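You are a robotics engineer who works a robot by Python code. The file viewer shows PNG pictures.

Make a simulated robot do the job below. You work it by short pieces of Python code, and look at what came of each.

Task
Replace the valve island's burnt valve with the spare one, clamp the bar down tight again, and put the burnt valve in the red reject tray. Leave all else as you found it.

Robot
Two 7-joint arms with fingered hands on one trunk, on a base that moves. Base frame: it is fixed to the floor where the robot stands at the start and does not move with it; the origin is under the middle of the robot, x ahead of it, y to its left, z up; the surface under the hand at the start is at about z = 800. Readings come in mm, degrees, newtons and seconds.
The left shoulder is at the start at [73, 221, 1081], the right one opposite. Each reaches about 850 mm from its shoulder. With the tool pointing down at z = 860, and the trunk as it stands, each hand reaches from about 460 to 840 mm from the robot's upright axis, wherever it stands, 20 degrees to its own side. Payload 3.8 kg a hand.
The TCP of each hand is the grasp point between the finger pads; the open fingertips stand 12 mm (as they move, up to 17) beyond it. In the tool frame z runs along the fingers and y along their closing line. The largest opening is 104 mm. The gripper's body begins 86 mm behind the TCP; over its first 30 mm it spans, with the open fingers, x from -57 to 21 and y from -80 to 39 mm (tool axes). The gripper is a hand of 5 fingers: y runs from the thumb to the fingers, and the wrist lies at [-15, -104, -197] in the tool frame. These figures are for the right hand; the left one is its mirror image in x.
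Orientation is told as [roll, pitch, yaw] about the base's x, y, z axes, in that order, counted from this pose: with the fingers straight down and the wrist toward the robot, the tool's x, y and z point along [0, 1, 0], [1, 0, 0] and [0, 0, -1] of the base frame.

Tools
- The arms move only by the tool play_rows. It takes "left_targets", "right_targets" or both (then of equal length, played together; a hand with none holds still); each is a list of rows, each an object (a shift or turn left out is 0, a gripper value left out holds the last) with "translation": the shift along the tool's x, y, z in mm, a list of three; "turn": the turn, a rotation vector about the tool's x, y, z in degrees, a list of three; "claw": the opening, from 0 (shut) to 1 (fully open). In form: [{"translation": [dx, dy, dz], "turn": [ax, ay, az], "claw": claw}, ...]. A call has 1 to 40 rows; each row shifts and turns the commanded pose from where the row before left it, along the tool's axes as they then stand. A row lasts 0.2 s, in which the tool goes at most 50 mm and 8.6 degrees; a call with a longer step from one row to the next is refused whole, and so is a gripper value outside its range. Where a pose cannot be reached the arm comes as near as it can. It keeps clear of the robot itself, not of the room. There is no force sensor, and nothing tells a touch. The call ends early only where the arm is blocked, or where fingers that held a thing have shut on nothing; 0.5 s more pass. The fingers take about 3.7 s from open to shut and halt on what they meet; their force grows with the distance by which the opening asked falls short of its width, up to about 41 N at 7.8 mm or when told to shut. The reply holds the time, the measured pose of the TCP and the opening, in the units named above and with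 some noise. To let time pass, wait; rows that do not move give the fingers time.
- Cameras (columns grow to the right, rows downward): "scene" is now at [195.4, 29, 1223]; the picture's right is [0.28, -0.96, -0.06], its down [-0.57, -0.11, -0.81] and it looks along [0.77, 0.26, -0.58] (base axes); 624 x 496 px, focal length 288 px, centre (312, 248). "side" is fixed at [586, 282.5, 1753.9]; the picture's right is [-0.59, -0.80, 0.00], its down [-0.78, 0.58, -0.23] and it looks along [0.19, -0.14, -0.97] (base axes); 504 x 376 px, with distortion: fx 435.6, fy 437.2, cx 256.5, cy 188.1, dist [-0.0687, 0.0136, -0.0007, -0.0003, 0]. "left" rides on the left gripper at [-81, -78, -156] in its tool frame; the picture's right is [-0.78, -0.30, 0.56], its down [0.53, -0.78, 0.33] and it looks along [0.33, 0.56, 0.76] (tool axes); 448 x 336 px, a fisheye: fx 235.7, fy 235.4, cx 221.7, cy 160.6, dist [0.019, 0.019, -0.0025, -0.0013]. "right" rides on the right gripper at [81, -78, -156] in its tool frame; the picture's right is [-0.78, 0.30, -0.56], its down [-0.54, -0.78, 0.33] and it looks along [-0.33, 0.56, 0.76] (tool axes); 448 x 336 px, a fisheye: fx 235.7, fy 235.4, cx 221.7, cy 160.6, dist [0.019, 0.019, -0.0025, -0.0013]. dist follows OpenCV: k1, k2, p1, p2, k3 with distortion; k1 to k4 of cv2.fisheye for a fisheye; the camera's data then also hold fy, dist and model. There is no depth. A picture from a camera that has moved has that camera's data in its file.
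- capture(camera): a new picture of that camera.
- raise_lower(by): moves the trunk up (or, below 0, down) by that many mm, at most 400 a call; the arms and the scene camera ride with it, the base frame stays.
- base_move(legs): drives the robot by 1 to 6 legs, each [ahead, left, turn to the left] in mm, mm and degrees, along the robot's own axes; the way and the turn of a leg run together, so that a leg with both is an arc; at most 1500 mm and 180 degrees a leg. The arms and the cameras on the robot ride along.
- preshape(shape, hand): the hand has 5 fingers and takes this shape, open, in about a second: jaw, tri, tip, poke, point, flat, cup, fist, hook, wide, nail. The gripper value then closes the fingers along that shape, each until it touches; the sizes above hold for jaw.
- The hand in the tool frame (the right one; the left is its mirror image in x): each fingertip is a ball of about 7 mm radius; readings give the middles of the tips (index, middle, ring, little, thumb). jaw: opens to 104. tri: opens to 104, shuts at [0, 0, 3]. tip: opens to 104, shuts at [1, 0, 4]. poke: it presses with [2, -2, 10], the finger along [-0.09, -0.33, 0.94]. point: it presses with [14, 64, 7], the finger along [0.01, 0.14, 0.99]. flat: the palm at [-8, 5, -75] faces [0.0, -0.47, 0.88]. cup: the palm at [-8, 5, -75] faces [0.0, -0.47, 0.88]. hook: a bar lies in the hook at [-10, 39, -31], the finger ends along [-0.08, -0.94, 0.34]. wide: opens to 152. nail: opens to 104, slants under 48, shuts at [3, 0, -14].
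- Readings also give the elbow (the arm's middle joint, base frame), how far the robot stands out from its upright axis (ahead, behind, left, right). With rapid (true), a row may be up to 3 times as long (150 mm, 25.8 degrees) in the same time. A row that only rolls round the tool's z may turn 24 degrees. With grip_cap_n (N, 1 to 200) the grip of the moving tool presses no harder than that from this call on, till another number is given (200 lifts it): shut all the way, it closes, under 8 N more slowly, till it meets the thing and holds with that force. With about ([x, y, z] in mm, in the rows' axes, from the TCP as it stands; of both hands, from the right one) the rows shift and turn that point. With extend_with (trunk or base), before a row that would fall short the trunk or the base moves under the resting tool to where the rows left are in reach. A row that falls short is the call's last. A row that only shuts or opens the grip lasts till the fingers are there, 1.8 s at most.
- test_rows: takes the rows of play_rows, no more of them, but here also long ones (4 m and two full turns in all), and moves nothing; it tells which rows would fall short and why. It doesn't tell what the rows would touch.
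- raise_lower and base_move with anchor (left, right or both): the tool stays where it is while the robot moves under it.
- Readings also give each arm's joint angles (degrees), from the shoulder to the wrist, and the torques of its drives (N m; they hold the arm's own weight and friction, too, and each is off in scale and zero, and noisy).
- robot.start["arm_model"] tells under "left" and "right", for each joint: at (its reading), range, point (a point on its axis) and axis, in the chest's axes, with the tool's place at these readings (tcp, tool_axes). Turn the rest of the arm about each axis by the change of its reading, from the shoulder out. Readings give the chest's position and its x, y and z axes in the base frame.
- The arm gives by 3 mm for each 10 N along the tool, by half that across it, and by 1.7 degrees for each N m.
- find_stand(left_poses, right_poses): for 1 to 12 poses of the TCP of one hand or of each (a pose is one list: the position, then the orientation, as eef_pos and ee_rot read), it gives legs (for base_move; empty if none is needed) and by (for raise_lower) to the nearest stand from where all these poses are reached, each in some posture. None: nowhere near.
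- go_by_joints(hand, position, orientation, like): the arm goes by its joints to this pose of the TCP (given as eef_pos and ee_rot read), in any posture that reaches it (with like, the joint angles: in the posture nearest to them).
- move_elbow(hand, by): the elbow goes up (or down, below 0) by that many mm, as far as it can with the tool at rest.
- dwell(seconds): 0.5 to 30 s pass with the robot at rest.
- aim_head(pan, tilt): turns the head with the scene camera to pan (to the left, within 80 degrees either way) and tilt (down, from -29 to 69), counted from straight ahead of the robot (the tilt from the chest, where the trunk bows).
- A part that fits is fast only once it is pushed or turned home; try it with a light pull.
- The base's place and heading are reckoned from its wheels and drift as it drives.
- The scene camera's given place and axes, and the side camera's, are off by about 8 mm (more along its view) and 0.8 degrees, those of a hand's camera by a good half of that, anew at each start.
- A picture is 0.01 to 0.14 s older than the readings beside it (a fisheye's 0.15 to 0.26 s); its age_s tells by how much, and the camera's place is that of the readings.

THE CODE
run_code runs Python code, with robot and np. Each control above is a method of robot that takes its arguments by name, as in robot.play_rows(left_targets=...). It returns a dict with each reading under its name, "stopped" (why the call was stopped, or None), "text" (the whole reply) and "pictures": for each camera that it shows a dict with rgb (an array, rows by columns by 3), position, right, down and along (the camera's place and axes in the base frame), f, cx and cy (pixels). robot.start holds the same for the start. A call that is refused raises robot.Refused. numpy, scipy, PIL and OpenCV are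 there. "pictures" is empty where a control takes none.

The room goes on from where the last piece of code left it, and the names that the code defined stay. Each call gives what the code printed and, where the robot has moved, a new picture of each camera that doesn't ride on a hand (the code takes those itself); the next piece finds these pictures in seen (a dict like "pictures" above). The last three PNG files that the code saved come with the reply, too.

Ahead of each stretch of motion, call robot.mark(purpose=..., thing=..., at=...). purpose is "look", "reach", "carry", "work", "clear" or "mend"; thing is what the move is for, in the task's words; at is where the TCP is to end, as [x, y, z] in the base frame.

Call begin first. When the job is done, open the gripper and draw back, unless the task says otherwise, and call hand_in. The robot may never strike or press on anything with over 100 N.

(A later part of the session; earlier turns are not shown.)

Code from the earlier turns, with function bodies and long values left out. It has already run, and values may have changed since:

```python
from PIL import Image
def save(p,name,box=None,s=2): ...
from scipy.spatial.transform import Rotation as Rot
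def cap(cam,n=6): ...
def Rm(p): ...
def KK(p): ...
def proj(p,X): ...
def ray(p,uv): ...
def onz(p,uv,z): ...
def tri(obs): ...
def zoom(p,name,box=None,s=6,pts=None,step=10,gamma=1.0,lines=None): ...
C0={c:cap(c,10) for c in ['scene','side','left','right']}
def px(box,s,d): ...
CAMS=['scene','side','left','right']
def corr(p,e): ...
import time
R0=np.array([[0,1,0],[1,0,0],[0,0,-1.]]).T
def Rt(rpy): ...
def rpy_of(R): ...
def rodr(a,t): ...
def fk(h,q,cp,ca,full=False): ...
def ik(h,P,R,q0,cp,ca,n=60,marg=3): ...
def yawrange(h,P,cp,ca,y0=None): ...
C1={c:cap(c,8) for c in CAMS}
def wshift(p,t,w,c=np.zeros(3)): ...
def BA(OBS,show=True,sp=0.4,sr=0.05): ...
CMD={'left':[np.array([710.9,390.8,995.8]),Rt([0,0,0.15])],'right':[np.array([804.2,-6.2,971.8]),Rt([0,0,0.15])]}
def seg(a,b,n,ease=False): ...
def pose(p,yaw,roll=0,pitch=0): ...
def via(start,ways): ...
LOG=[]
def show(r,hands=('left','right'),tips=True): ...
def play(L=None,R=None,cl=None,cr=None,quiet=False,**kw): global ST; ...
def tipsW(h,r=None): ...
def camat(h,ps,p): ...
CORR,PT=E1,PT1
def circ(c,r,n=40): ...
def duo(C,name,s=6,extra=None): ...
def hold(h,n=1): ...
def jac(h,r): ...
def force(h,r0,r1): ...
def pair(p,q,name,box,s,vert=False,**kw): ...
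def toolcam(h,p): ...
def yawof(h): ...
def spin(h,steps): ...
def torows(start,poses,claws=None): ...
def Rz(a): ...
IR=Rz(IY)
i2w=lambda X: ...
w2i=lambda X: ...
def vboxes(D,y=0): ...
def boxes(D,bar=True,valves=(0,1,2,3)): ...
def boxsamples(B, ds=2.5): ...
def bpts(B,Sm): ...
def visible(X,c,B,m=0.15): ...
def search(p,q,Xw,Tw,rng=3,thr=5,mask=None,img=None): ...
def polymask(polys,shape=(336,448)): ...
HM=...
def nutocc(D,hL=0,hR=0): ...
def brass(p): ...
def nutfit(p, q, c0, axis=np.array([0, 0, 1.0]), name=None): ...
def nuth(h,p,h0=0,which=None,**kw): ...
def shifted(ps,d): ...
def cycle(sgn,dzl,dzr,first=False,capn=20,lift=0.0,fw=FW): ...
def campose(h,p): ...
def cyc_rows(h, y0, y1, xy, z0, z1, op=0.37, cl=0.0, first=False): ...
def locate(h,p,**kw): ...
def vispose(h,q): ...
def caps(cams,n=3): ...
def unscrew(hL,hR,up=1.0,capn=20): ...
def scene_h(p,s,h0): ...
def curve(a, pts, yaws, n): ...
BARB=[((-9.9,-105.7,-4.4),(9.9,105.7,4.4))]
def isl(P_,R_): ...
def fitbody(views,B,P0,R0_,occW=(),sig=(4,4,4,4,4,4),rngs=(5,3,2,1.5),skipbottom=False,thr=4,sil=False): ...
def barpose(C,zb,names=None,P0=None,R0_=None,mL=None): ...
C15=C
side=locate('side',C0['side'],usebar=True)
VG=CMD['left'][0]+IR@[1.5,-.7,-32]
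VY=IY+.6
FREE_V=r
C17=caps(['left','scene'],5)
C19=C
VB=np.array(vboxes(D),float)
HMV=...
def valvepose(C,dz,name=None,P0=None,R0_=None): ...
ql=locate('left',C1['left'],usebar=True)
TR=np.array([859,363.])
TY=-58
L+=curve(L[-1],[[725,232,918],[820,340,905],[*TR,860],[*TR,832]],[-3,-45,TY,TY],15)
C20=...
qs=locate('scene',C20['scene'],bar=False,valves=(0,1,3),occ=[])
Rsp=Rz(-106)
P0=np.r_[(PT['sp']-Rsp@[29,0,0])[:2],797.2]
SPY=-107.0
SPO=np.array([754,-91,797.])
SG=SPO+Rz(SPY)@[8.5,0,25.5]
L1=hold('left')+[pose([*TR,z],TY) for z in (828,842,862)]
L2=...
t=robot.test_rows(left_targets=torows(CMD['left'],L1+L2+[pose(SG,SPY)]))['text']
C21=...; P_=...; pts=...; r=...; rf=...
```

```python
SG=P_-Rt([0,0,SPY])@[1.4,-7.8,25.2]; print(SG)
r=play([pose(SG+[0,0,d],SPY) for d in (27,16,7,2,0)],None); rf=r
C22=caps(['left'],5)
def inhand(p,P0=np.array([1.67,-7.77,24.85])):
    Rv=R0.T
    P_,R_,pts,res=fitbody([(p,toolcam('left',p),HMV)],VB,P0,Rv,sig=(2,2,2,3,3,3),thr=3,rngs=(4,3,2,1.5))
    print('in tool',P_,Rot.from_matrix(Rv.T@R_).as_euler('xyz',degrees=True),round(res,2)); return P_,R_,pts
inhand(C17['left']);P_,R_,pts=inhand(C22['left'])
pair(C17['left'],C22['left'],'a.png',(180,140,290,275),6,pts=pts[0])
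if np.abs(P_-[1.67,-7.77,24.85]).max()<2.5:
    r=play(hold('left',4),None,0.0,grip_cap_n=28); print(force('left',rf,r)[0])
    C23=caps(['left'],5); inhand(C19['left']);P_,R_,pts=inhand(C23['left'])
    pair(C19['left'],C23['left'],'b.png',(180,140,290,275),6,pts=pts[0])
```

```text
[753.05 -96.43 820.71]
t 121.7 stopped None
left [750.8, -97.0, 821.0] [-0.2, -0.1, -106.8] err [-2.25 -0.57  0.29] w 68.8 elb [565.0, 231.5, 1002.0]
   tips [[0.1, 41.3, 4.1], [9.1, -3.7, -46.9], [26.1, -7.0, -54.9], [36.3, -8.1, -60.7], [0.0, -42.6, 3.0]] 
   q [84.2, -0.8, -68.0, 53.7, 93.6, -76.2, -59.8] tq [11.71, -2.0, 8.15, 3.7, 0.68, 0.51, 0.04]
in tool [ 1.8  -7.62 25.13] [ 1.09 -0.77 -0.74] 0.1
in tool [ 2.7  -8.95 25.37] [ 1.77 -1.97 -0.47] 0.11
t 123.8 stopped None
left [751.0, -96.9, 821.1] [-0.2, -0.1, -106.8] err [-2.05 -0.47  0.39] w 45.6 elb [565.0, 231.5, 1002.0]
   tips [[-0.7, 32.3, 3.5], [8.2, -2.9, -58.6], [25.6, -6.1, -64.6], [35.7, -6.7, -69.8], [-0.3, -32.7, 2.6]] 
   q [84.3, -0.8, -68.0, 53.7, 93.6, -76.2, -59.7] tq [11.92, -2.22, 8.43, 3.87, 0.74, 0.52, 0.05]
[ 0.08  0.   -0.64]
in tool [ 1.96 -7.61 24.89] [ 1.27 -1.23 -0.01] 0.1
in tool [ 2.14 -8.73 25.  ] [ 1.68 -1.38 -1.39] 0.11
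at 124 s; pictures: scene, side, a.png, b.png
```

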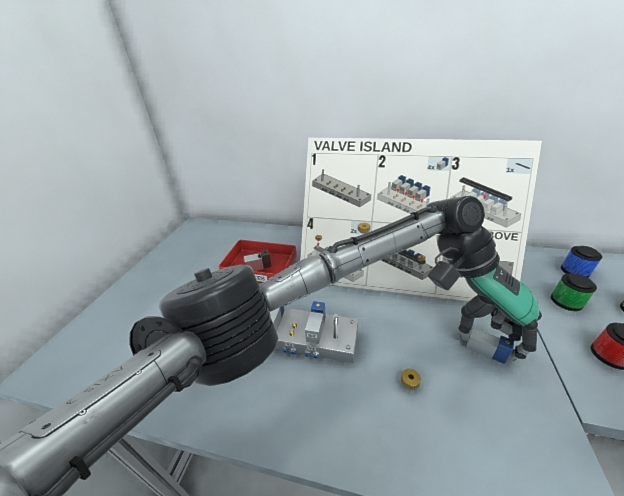

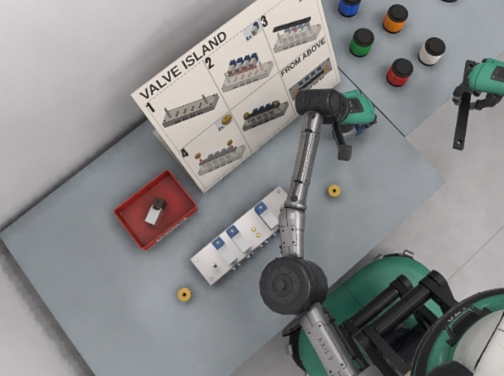

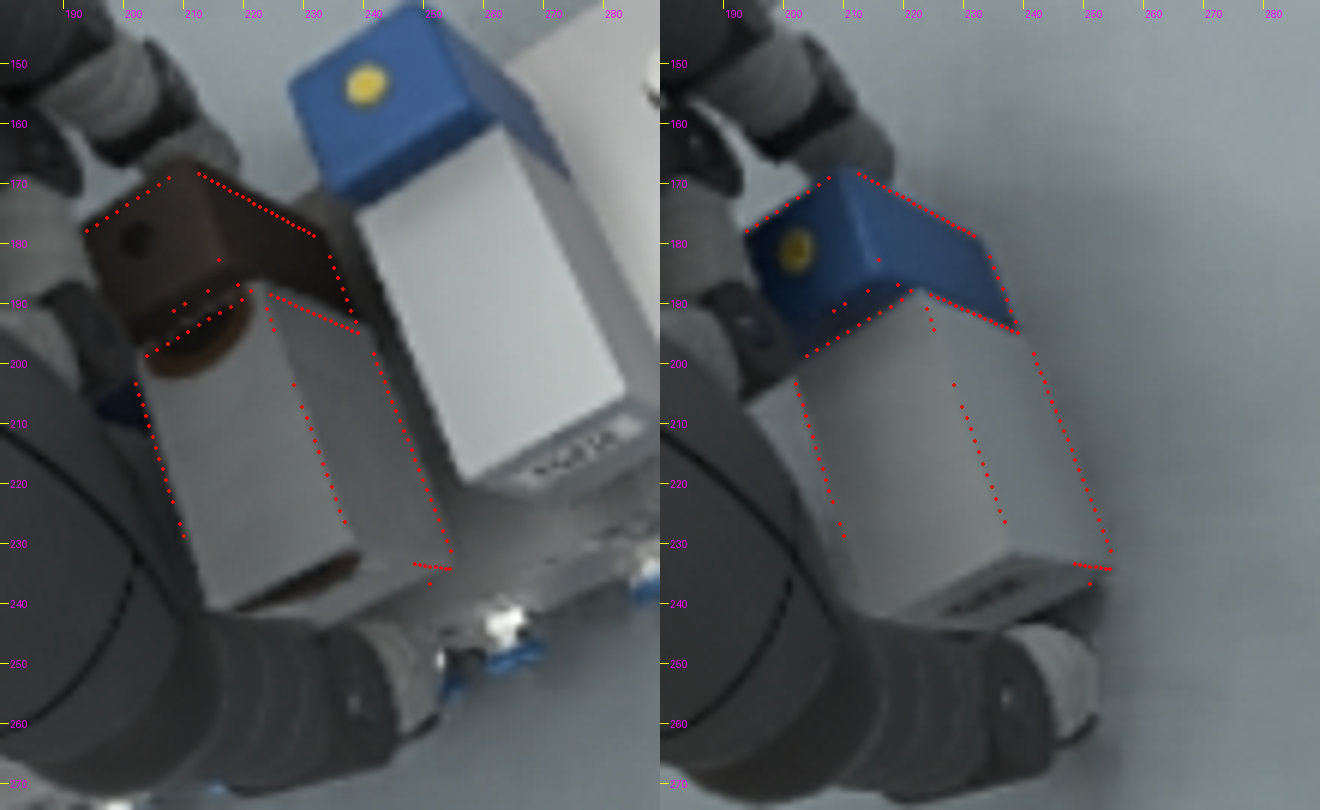

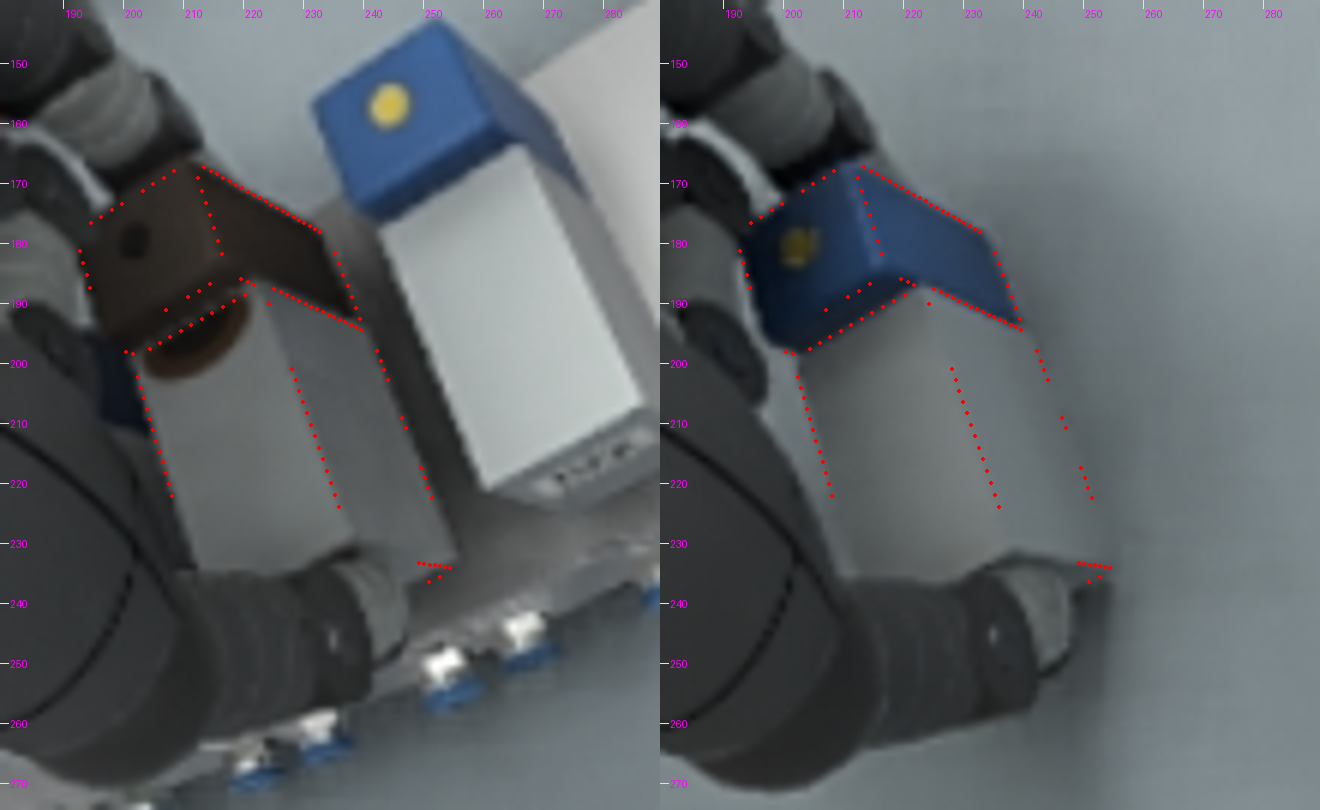

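```python
VG2=VG+IR@[1.0,-.2,0]; VY2=VY+1.2
L=[pose(SG+[0,0,d],SPY) for d in (4,14)]
L+=curve(L[-1],[SG+[-2,10,55],[730,50,925],VG2+[0,-12,78],VG2+[0,0,50]],[-102,-52,0,VY2],20)
L+=[pose(VG2+[0,0,d],VY2) for d in (38,26,18,14)]
t=robot.test_rows(left_targets=torows(CMD['left'],L))['text'];print(t)
print(max(np.linalg.norm(d['turn']) for d in torows(CMD['left'],L)))
if t.startswith('every'):
    robot.mark(purpose='carry',thing='spare valve (to the empty seat)',at=list(VG2))
    r=play(L,None); rf=r
    C=caps(CAMS,5); C24=C
    P_,R_,q=valvepose(C,14,'a.png'); inhand(C['left'])
    zoom(C['scene'],'b.png',(250,280,330,360),10)
```

```text
every row is in reach
left fingertips at the last pose, as now bent (base frame): [[737.0, 216.0, 858.0], [701.0, 223.0, 920.0], [697.0, 238.0, 926.0], [695.0, 249.0, 932.0], [672.0, 211.0, 859.0]]
9.20304
Traceback (most recent call last):
  File "code54", line 10, in <module>
    r=play(L,None); rf=r
  File "code12", line 14, in play
    r=robot.play_rows(**a,**kw); ST=r
Refused: row 10 steps farther than a row can; nothing moved
at 124 s; pictures: scene, side
```

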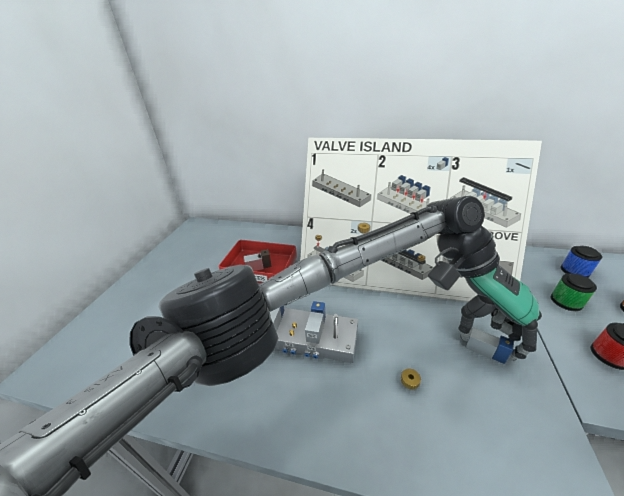

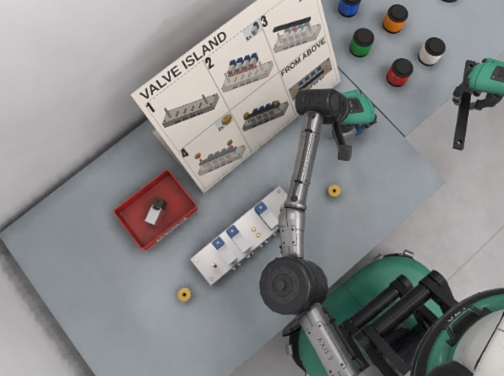

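```python
for c_,r_ in LOG[-6:]: print(r_['t'],r_['right_eef_pos'],r_['right_ee_rot'],r_['right_grip_width'],r_['right_joint angles'],r_['right_fingertips'][0],r_['right_fingertips'][4])
print(LOG[-1][1]['text'][-500:]); print(LOG[-2][1]['text'][-500:])
C=caps(CAMS,4)
pair(C21['right'],C['right'],'a.png',(0,0,448,336),2,True,step=50)
pair(C21['side'],C['side'],'b.png',(400,30,504,170),6)
```

```text
112.9 [639.3, -299.9, 906.0] [-0.3, -0.1, 20.0] 14.9 [99.8, 104.5, -82.9, 131.2, 88.0, -56.0, 8.5] [1.2, 14.1, 3.7] [0.3, -14.9, 3.5]
113.8 [639.3, -300.0, 906.0] [-0.3, -0.1, 20.0] 14.9 [99.8, 104.5, -82.9, 131.2, 88.0, -56.0, 8.5] [1.2, 14.1, 3.7] [0.3, -14.9, 3.5]
115.9 [639.1, -300.1, 906.0] [-0.3, -0.1, 20.0] 14.9 [99.8, 104.5, -82.9, 131.2, 88.0, -56.0, 8.5] [1.2, 14.1, 3.7] [0.3, -14.9, 3.5]
120.4 [639.1, -300.3, 906.1] [-0.3, -0.1, 20.0] 14.9 [99.8, 104.5, -82.9, 131.2, 88.0, -56.0, 8.5] [1.2, 14.1, 3.7] [0.3, -14.9, 3.5]
121.7 [639.2, -300.1, 906.0] [-0.3, -0.1, 20.0] 14.9 [99.8, 104.5, -82.9, 131.2, 88.0, -56.0, 8.5] [1.2, 14.1, 3.7] [0.3, -14.9, 3.5]
123.8 [639.2, -300.1, 906.0] [-0.3, -0.1, 20.0] 14.0 [99.8, 104.5, -82.9, 131.2, 88.0, -56.0, 8.5] [6.1, 12.6, 4.1] [-2.1, -14.1, 3.3]
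angles: [99.8, 104.5, -82.9, 131.2, 88.0, -56.0, 8.5]
right_joint torques: [5.21, 0.2, 7.38, -0.2, -0.05, 0.78, 0.3]
right_elbow: [241.6, -470.0, 1085.0]
left joints allow a turn about the tool's z of: [20.0, -160.0]
trunk travel left (down, up): [-165.0, 291.0]
robot x, y, heading: [211.7, 43.6, 0.1]
stands out: [643.0, 373.0, 319.0, 576.0]
chest position: [244.2, 39.7, 1088.9]
chest axes: [[0.9755, 0.0027, -0.2199], [-0.0027, 1.0, 0.0002], [0.2199, 0.0004, 0.9755]]
head pan, tilt: [16.4, 23.2]
les: [99.8, 104.5, -82.9, 131.2, 88.0, -56.0, 8.5]
right_joint torques: [5.08, 0.22, 7.46, -0.15, -0.06, 0.78, 0.26]
right_elbow: [241.6, -470.0, 1085.0]
left joints allow a turn about the tool's z of: [20.0, -160.0]
trunk travel left (down, up): [-165.0, 291.0]
robot x, y, heading: [211.7, 43.6, 0.1]
stands out: [643.0, 373.0, 319.0, 576.0]
chest position: [244.2, 39.7, 1088.9]
chest axes: [[0.9755, 0.0027, -0.2199], [-0.0027, 1.0, 0.0002], [0.2199, 0.0004, 0.9755]]
head pan, tilt: [16.4, 23.2]
at 124 s; pictures: a.png, b.png
```

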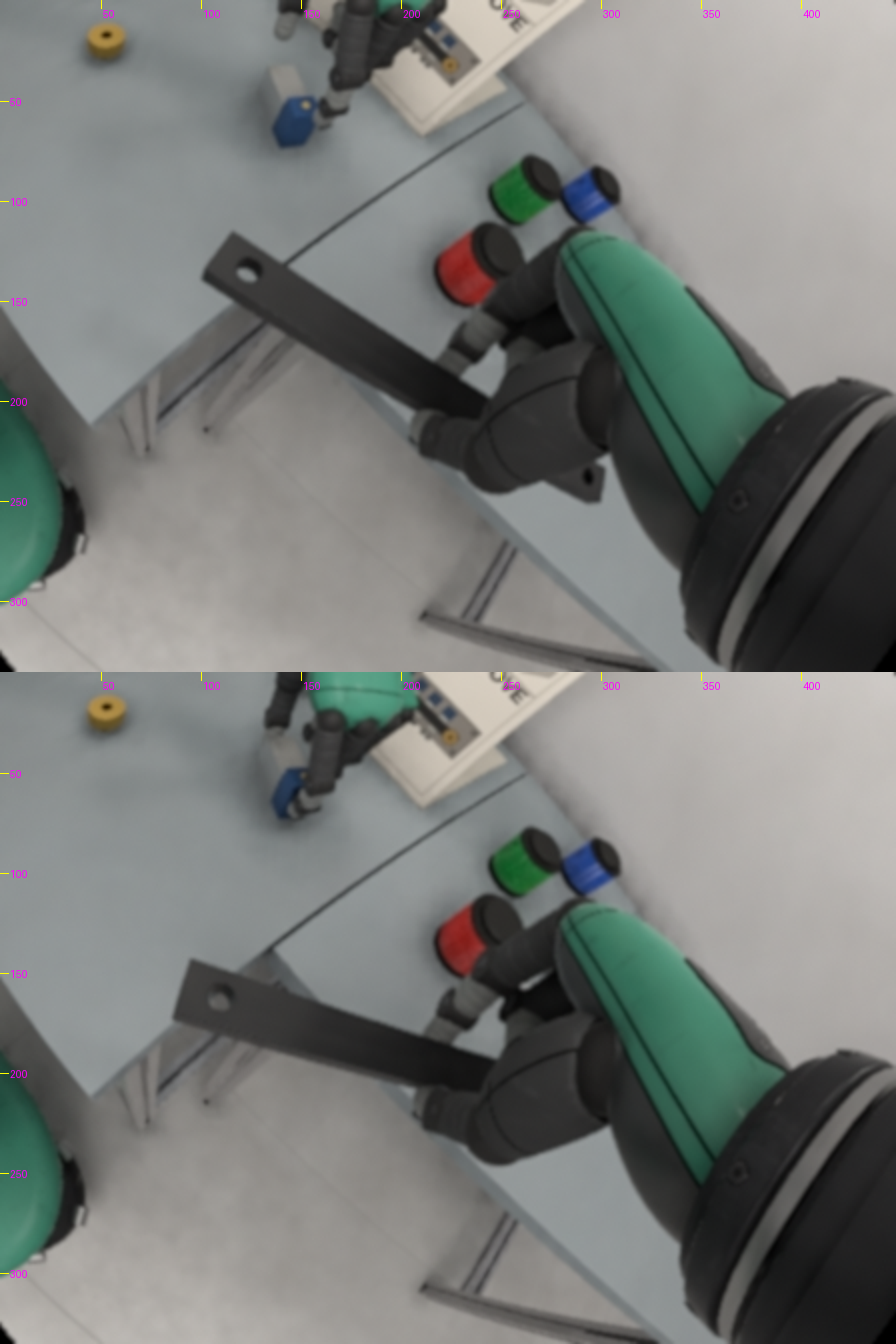

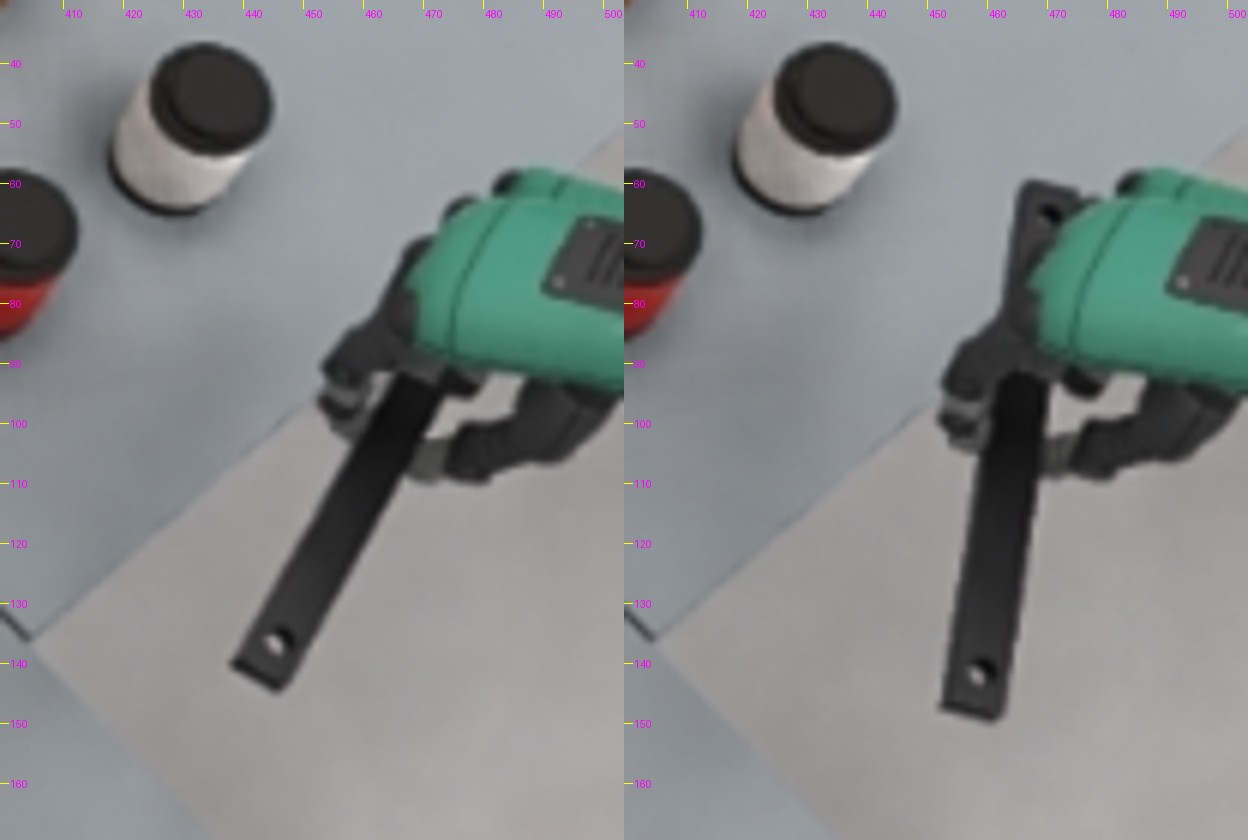

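```python
CB0=C
L=[pose(SG+[0,0,d],SPY) for d in (4,14)]
L+=curve(L[-1],[SG+[-2,10,55],[730,50,925],VG2+[0,-12,78],VG2+[0,0,50]],[-102,-52,0,VY2],23)
L+=[pose(VG2+[0,0,d],VY2) for d in (38,26,18,14)]
R=hold('right',2)+curve(CMD['right'],[[668,-280,903],[665,-190,880],[650,-110,830]],[20,14,5],27)
for i in range(0,29,2): print(i,L[i][0],R[i][0])
t=robot.test_rows(left_targets=torows(CMD['left'],L),right_targets=torows(CMD['right'],R))['text'];print(t)
print(max(np.linalg.norm(d['turn']) for d in torows(CMD['left'],L)))
def barinhand(p,yaw0,name=None,P0=np.array([0,0,0.])):
    Rb=R0.T@Rz(yaw0)
    P_,R_,pts,res=fitbody([(p,toolcam('right',p),HM['right'])],BARB,P0,Rb,sil=True,sig=(2,4,1.5,4,1.5,6),rngs=(9,6,3,2,1.5))
    print('bar in tool',P_,Rot.from_matrix(R0@R_).as_euler('xyz',degrees=True),round(res,2))
    if name: zoom(p,name,(60,90,330,290),4,pts=pts[0],step=20)
    return P_,R_
barinhand(C15['right'],1);barinhand(C21['right'],1);_=barinhand(CB0['right'],20,'a.png')
```

```text
0 [753.05 -96.43 824.71] [ 640. -300.  905.]
2 [752.78 -95.35 844.37] [ 644.53 -297.95  904.93]
4 [751.68 -89.75 868.5 ] [ 656.63 -292.04  904.46]
6 [749.39 -76.86 886.21] [ 667.11 -283.29  903.41]
8 [745.   -48.71 902.77] [ 667.93 -270.74  901.62]
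10 [738.84  -7.86 916.57] [ 667.6  -253.45  898.21]
12 [732.05  36.84 924.3 ] [ 666.96 -232.66  893.2 ]
14 [725.01  79.14 925.43] [ 666.07 -210.66  886.96]
16 [716.61 124.72 925.89] [ 665.01 -190.17  880.06]
18 [709.6  164.79 926.17] [ 663.32 -171.94  872.19]
20 [705.89 192.84 926.29] [ 660.75 -155.13  863.02]
22 [705.4  207.64 920.52] [ 657.74 -140.16  853.4 ]
24 [705.4  214.46 898.3 ] [ 654.71 -127.43  844.16]
26 [705.4  214.46 874.3 ] [ 652.03 -117.28  836.11]
28 [705.4  214.46 862.3 ] [ 650. -110.  830.]
every row is in reach
left fingertips at the last pose, as now bent (base frame): [[737.0, 216.0, 858.0], [701.0, 223.0, 920.0], [697.0, 239.0, 926.0], [695.0, 249.0, 932.0], [672.0, 211.0, 859.0]]
right fingertips at the last pose, as now bent (base frame): [[663.0, -102.0, 827.0], [649.0, -118.0, 890.0], [648.0, -136.0, 897.0], [648.0, -147.0, 902.0], [635.0, -113.0, 828.0]]
8.01327
bar in tool [-1.45  0.16  3.22] [-0.79  0.23  0.6 ] 0.09
bar in tool [-1.33  0.27  3.63] [-0.39  0.56  0.34] 0.1
bar in tool [-0.46 -0.82  2.63] [ 1.1  -0.44 15.7 ] 0.15
at 124 s; pictures: scene, side, a.png
```

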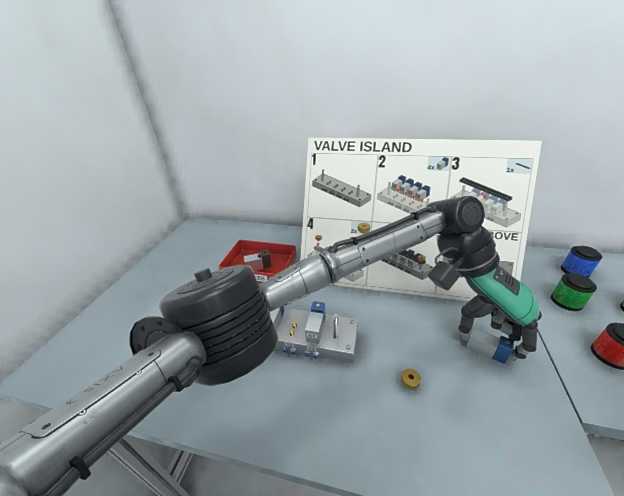

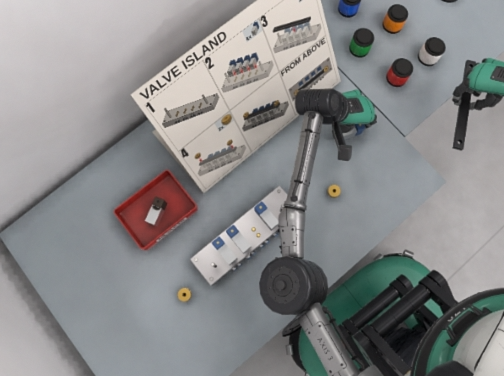

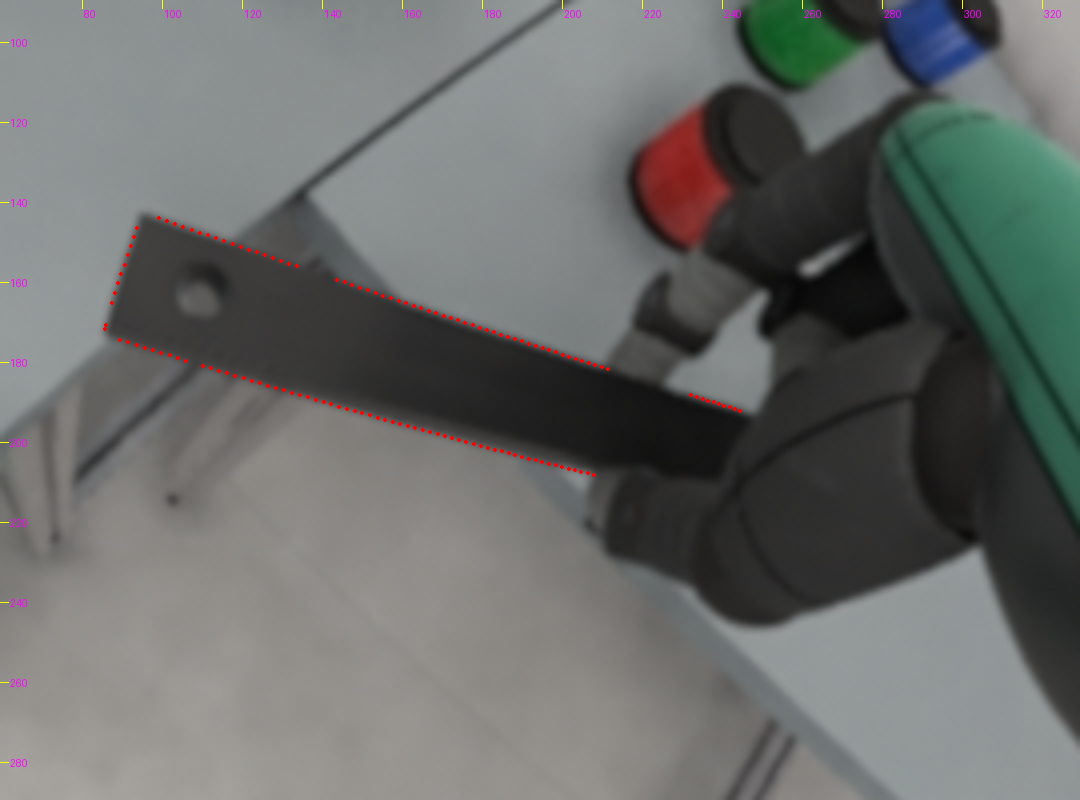

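```python
robot.mark(purpose='carry',thing='spare valve (to the empty seat)',at=list(VG2))
r=play(L,R); rf=r
C=caps(CAMS,5); C24=C
_=barinhand(C['right'],16,'c.png',np.array([0,0,3.]))
P_,R_,q=valvepose(C,14,'a.png'); inhand(C['left'])
zoom(C['scene'],'b.png',(250,280,330,360),10)
```

```text
t 130.1 stopped None
left [703.9, 214.0, 861.3] [0.2, 0.1, 4.5] err [-1.5  -0.46 -1.  ] w 45.1 elb [437.3, 502.1, 1022.7]
   tips [[-0.7, 32.3, 3.5], [9.2, -2.0, -57.3], [24.5, -5.0, -64.7], [36.6, -6.7, -70.8], [-0.9, -32.9, 3.3]] 
   q [78.1, 61.3, -67.9, 129.5, 46.5, -84.3, 69.3] tq [7.43, 2.65, 10.59, 1.9, -0.96, 0.46, 0.08]
right [650.0, -109.3, 830.9] [-0.1, 0.0, 5.2] err [-0.   0.7  0.9] w 15.4 elb [424.6, -439.0, 1052.1]
   tips [[0.8, 12.6, 3.3], [-8.2, -1.6, -59.0], [-26.2, -4.3, -66.3], [-36.7, -5.6, -71.4], [4.2, -16.1, 3.1]] 
   q [91.1, 66.9, -89.4, 139.5, 44.0, -74.5, 73.8] tq [9.14, 1.47, 6.75, 1.08, -0.81, 0.28, 0.19]
bar in tool [0.95 3.69 2.31] [ 0.05 -0.05 15.53] 0.26
valve (array([  0.57, -19.15,  15.2 ]), array([ 0.46, -1.17,  0.52])) 0.12 hand [ 10.03 -19.71  39.5 ] [-0.34  0.62  4.12] (258, 0.2) in tool [ 0.87 -9.18 24.4 ]
in tool [ 0.92 -9.07 24.53] [ 0.77 -1.82 -0.49] 0.13
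at 130 s; pictures: scene, side, c.png, a.png, b.png
```

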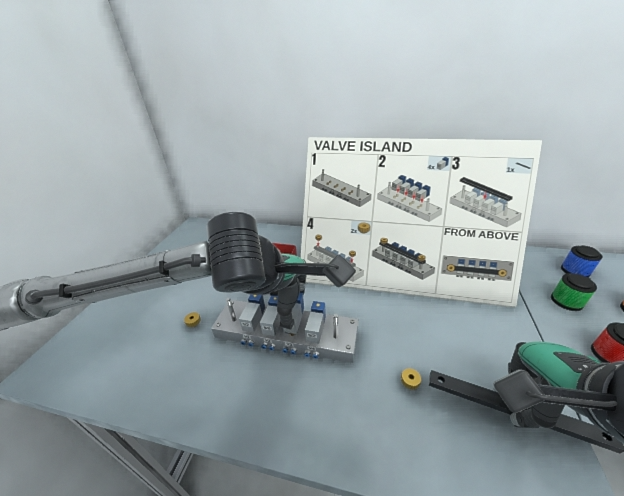

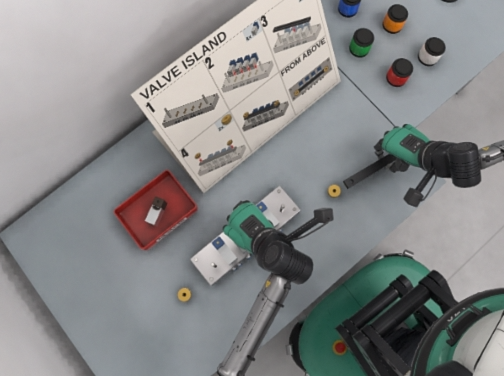

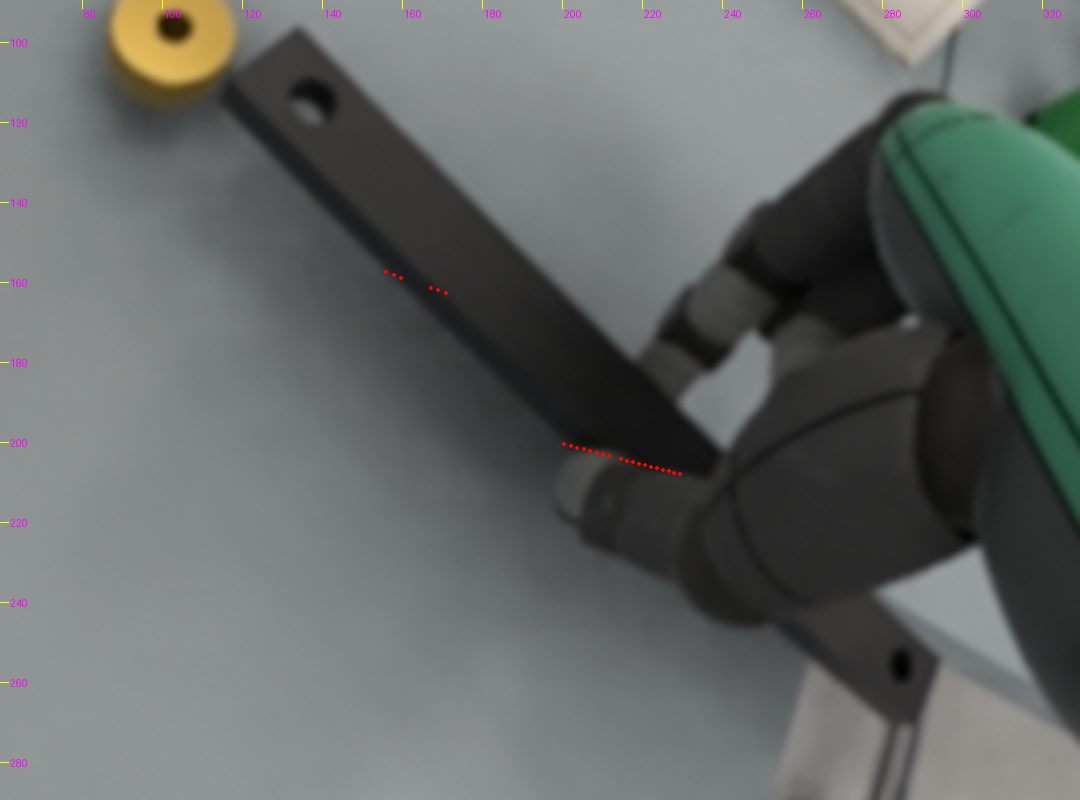

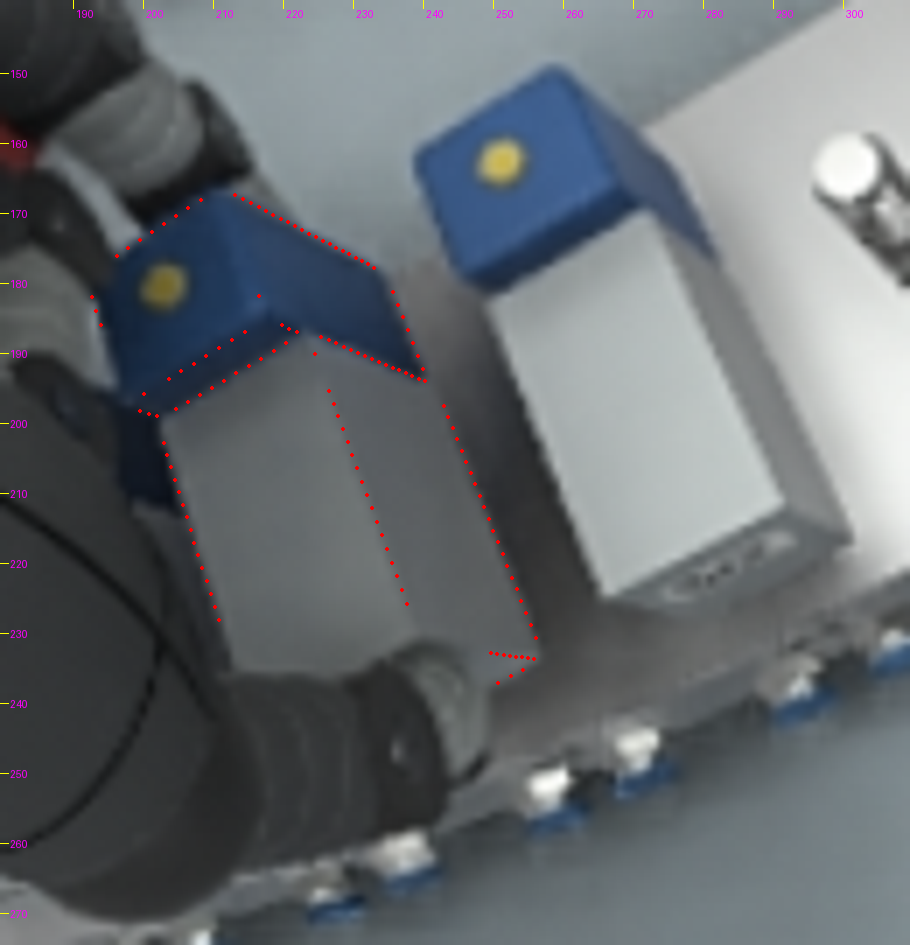

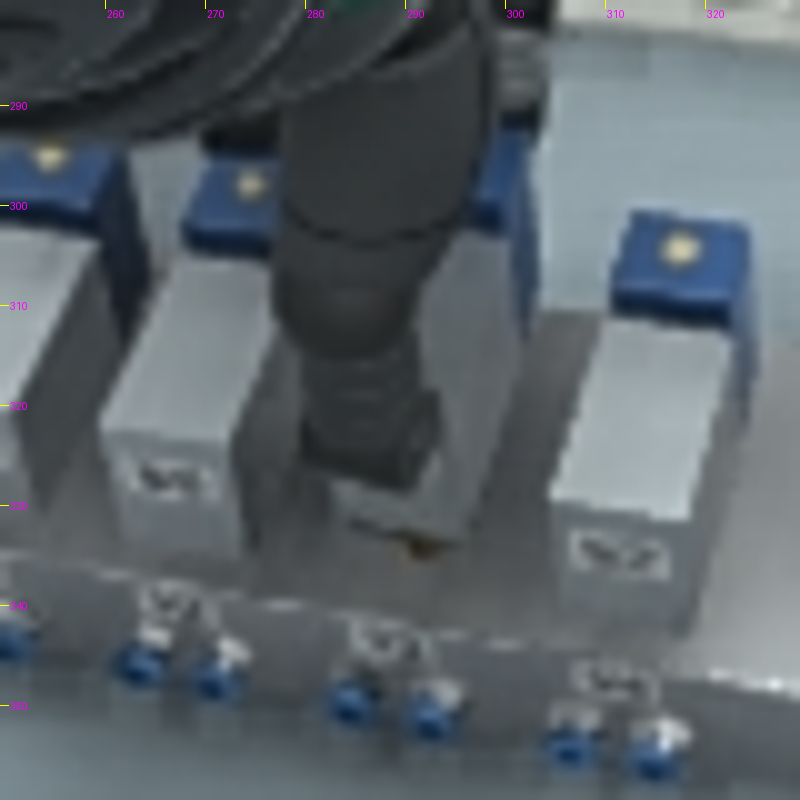

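```python
VG3=VG2+IR@[-.2,.6,0]
r=play([pose(VG3+[0,0,d],VY2-.4) for d in (12,9.5,7,4.5,2,0,-1.5)],None); print(force('left',rf,r)[0],force('left',FREE_V,r)[0])
C=caps(CAMS,5); C25=C
P_,R_,q=valvepose(C,0,'a.png'); inhand(C['left'])
zoom(C['scene'],'b.png',(250,280,330,360),10)
barinhand(C24['right'],-15,None,np.array([0,0,3.]));_=barinhand(C['right'],-15,'c.png',np.array([0,0,3.])); print(r['right_fingertips'])
```

```text
t 132.7 stopped None
left [704.7, 214.4, 848.0] [0.2, 0.1, 4.5] err [-0.46 -0.64  1.2 ] w 45.4 elb [435.5, 502.2, 1017.8]
   tips [[-0.7, 32.3, 3.5], [9.2, -2.0, -57.3], [24.5, -5.0, -64.7], [36.6, -6.7, -70.8], [-0.9, -32.9, 3.3]] 
   q [76.3, 61.4, -68.9, 129.3, 44.2, -82.7, 69.9] tq [7.38, 1.9, 9.58, 2.23, -0.54, 0.32, 0.06]
[1.7  0.28 0.98] [0.43 0.65 0.94]
valve (array([ -0.03, -18.43,  -0.52]), array([ 0.68, -1.1 ,  0.46])) 0.14 hand [  9.22 -19.13  23.68] [-0.34  0.77  4.17] (257, 0.21) in tool [ 1.02 -8.91 24.32]
in tool [ 1.2  -8.65 24.73] [ 0.96 -1.83 -0.62] 0.11
bar in tool [ 0.96 -0.7   3.43] [  1.55   0.65 -12.11] 0.06
bar in tool [2.7  0.64 2.7 ] [  0.77   0.26 -12.57] 0.3
[[-0.6, 11.5, 3.3], [-8.2, -1.6, -59.0], [-26.2, -4.3, -66.3], [-36.7, -5.6, -71.4], [4.8, -16.3, 3.4]]
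at 133 s; pictures: scene, side, a.png, b.png, c.png
```

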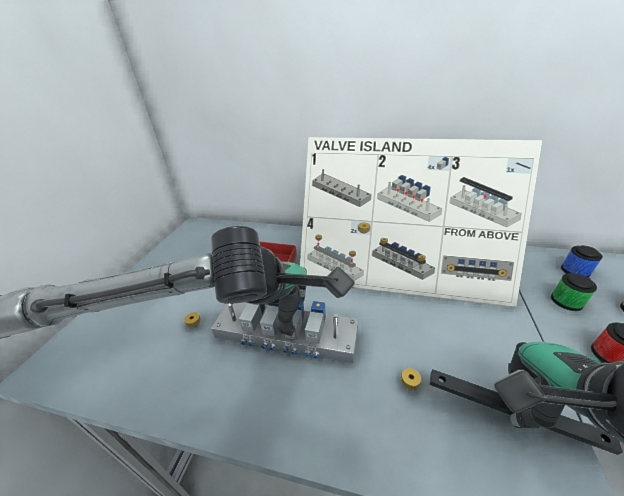

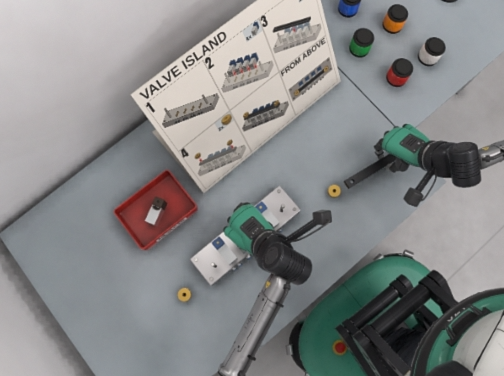

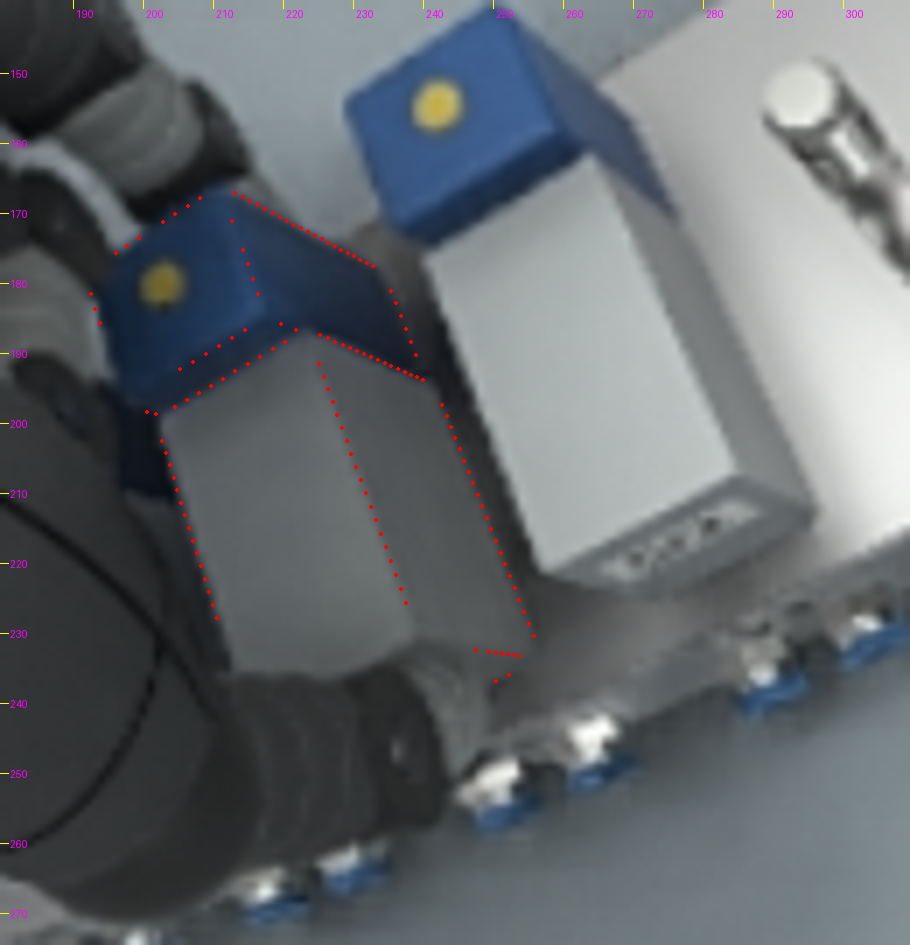

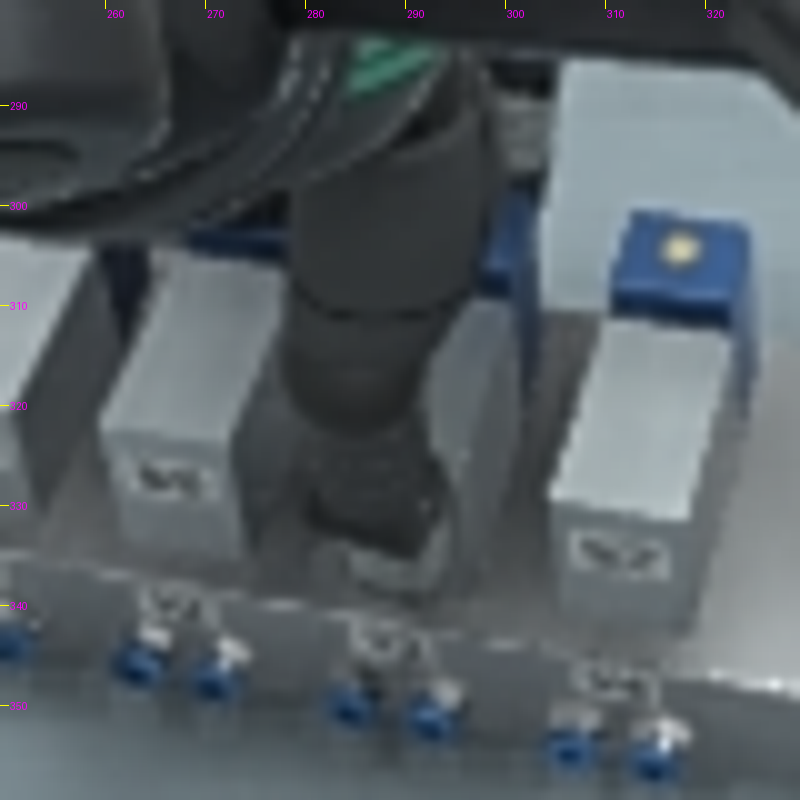

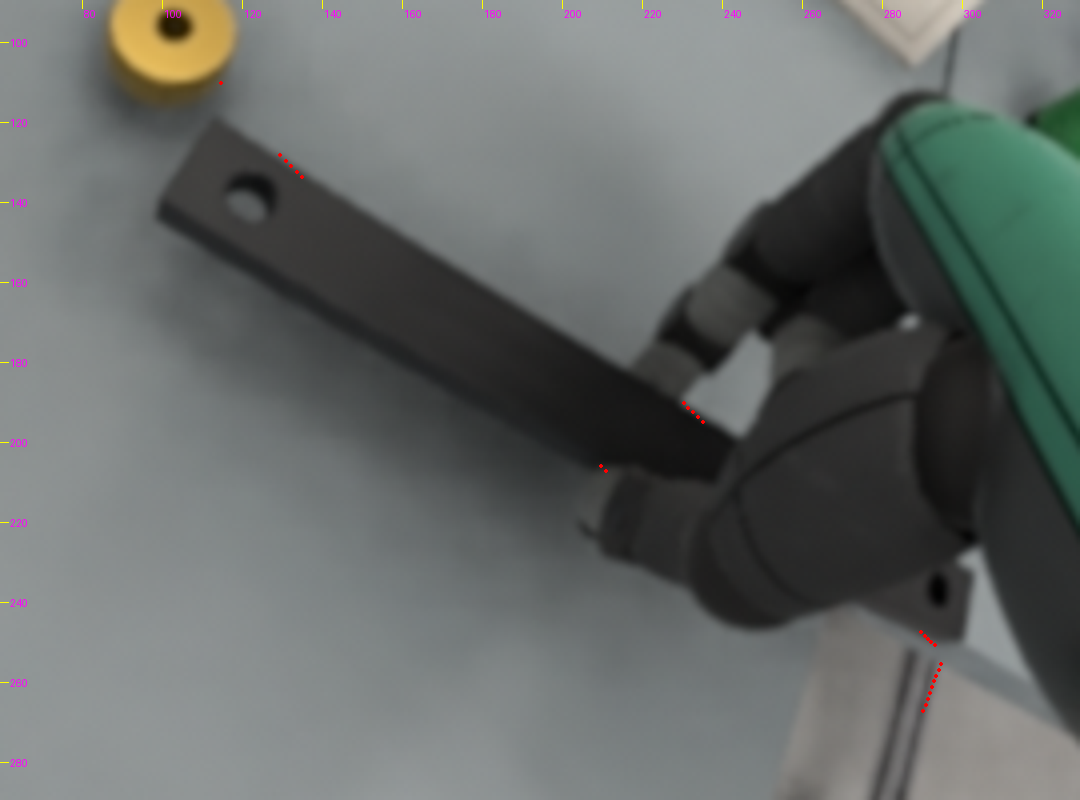

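```python
ims=[]
for i in range(12):
    c=robot.capture(camera='right'); p=c['pictures']['right']; ims.append(p['rgb'][80:280,70:320]); time.sleep(0.15)
    print(p['age_s'],end=' ')
Image.fromarray(np.vstack([np.hstack(ims[i*4:i*4+4]) for i in range(3)]).astype('uint8')).save('a.png')
pair(C24['side'],C25['side'],'b.png',(320,110,460,220),4)
```

```text
0.198 0.198 0.198 0.198 0.198 0.198 0.198 0.198 0.198 0.198 0.198 0.198
at 133 s; pictures: a.png, b.png
```

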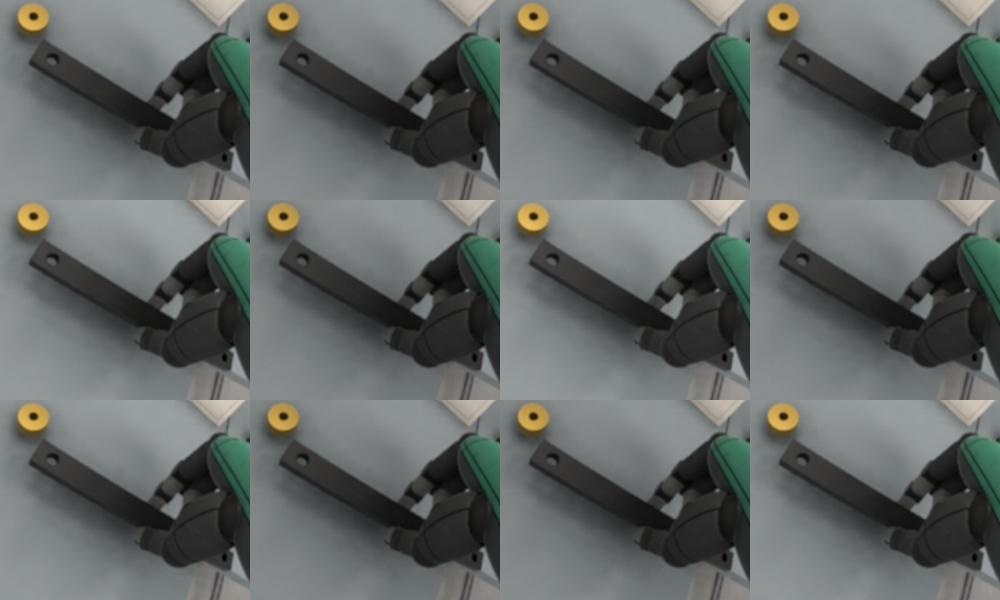

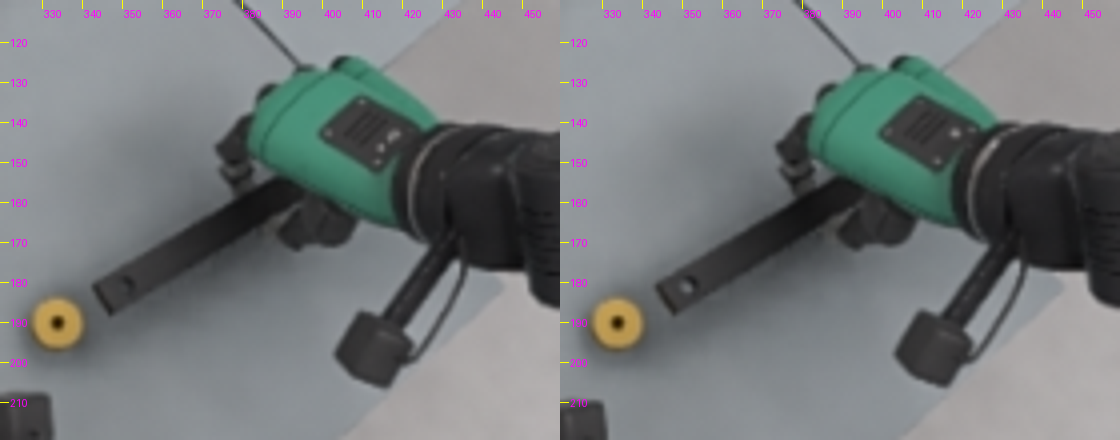

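```python
robot.mark(purpose='work',thing='spare valve (press home)',at=list(VG3+[0,0,-2]))
r=play([pose(VG3+[0,0,d],VY2-.4) for d in (-4,-6.5,-8)],None); print(force('left',FREE_V,r)[0],r['right_fingertips'])
C=caps(CAMS,5); C26=C
P_,R_,q=valvepose(C,0,'a.png')
def barin(p,name=None):
    best=None
    for y in range(-20,26,5):
        P_,R_,pts,res=fitbody([(p,toolcam('right',p),HM['right'])],BARB,np.array([0,0,3.]),R0.T@Rz(y),sil=True,sig=(2,3,1.5,3,1.5,4),rngs=(7,4,2,1.5))
        if best is None or len(pts[0])>best[0]: best=(len(pts[0]),P_,R_,pts,res)
    _,P_,R_,pts,res=best
    print('bar in tool',P_,Rot.from_matrix(R0@R_).as_euler('xyz',degrees=True),round(res,2),len(pts[0]))
    if name: zoom(p,name,(60,80,330,290),3,pts=pts[0],step=20)
    return P_,R_
_=barin(C['right'],'b.png')
```

```text
t 133.7 stopped None
left [705.0, 215.8, 845.5] [0.0, -0.3, 4.5] err [-0.16  0.76  5.2 ] w 45.4 elb [434.2, 503.1, 1016.3]
   tips [[-0.7, 32.3, 3.5], [9.2, -2.0, -57.3], [24.5, -5.0, -64.7], [36.6, -6.7, -70.8], [-0.9, -32.9, 3.3]] 
   q [75.9, 61.4, -69.0, 129.2, 43.7, -82.4, 70.0] tq [4.1, 1.51, 3.41, 1.35, 0.65, -0.05, 0.05]
[-0.35  1.76 14.42] [[0.9, 13.8, 3.3], [-8.2, -1.6, -59.0], [-26.2, -4.3, -66.3], [-36.7, -5.6, -71.4], [3.0, -15.7, 3.7]]
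valve (array([ -0.06, -18.32,  -0.68]), array([ 0.76, -0.71,  0.5 ])) 0.1 hand [  9.16 -19.32  22.95] [-0.41  0.45  4.15] (262, 0.25) in tool [ 1.34 -9.01 23.69]
bar in tool [ 0.31 -1.08  3.5 ] [ 2.86  0.24 -8.84] 0.06 170
at 134 s; pictures: scene, side, a.png, b.png
```

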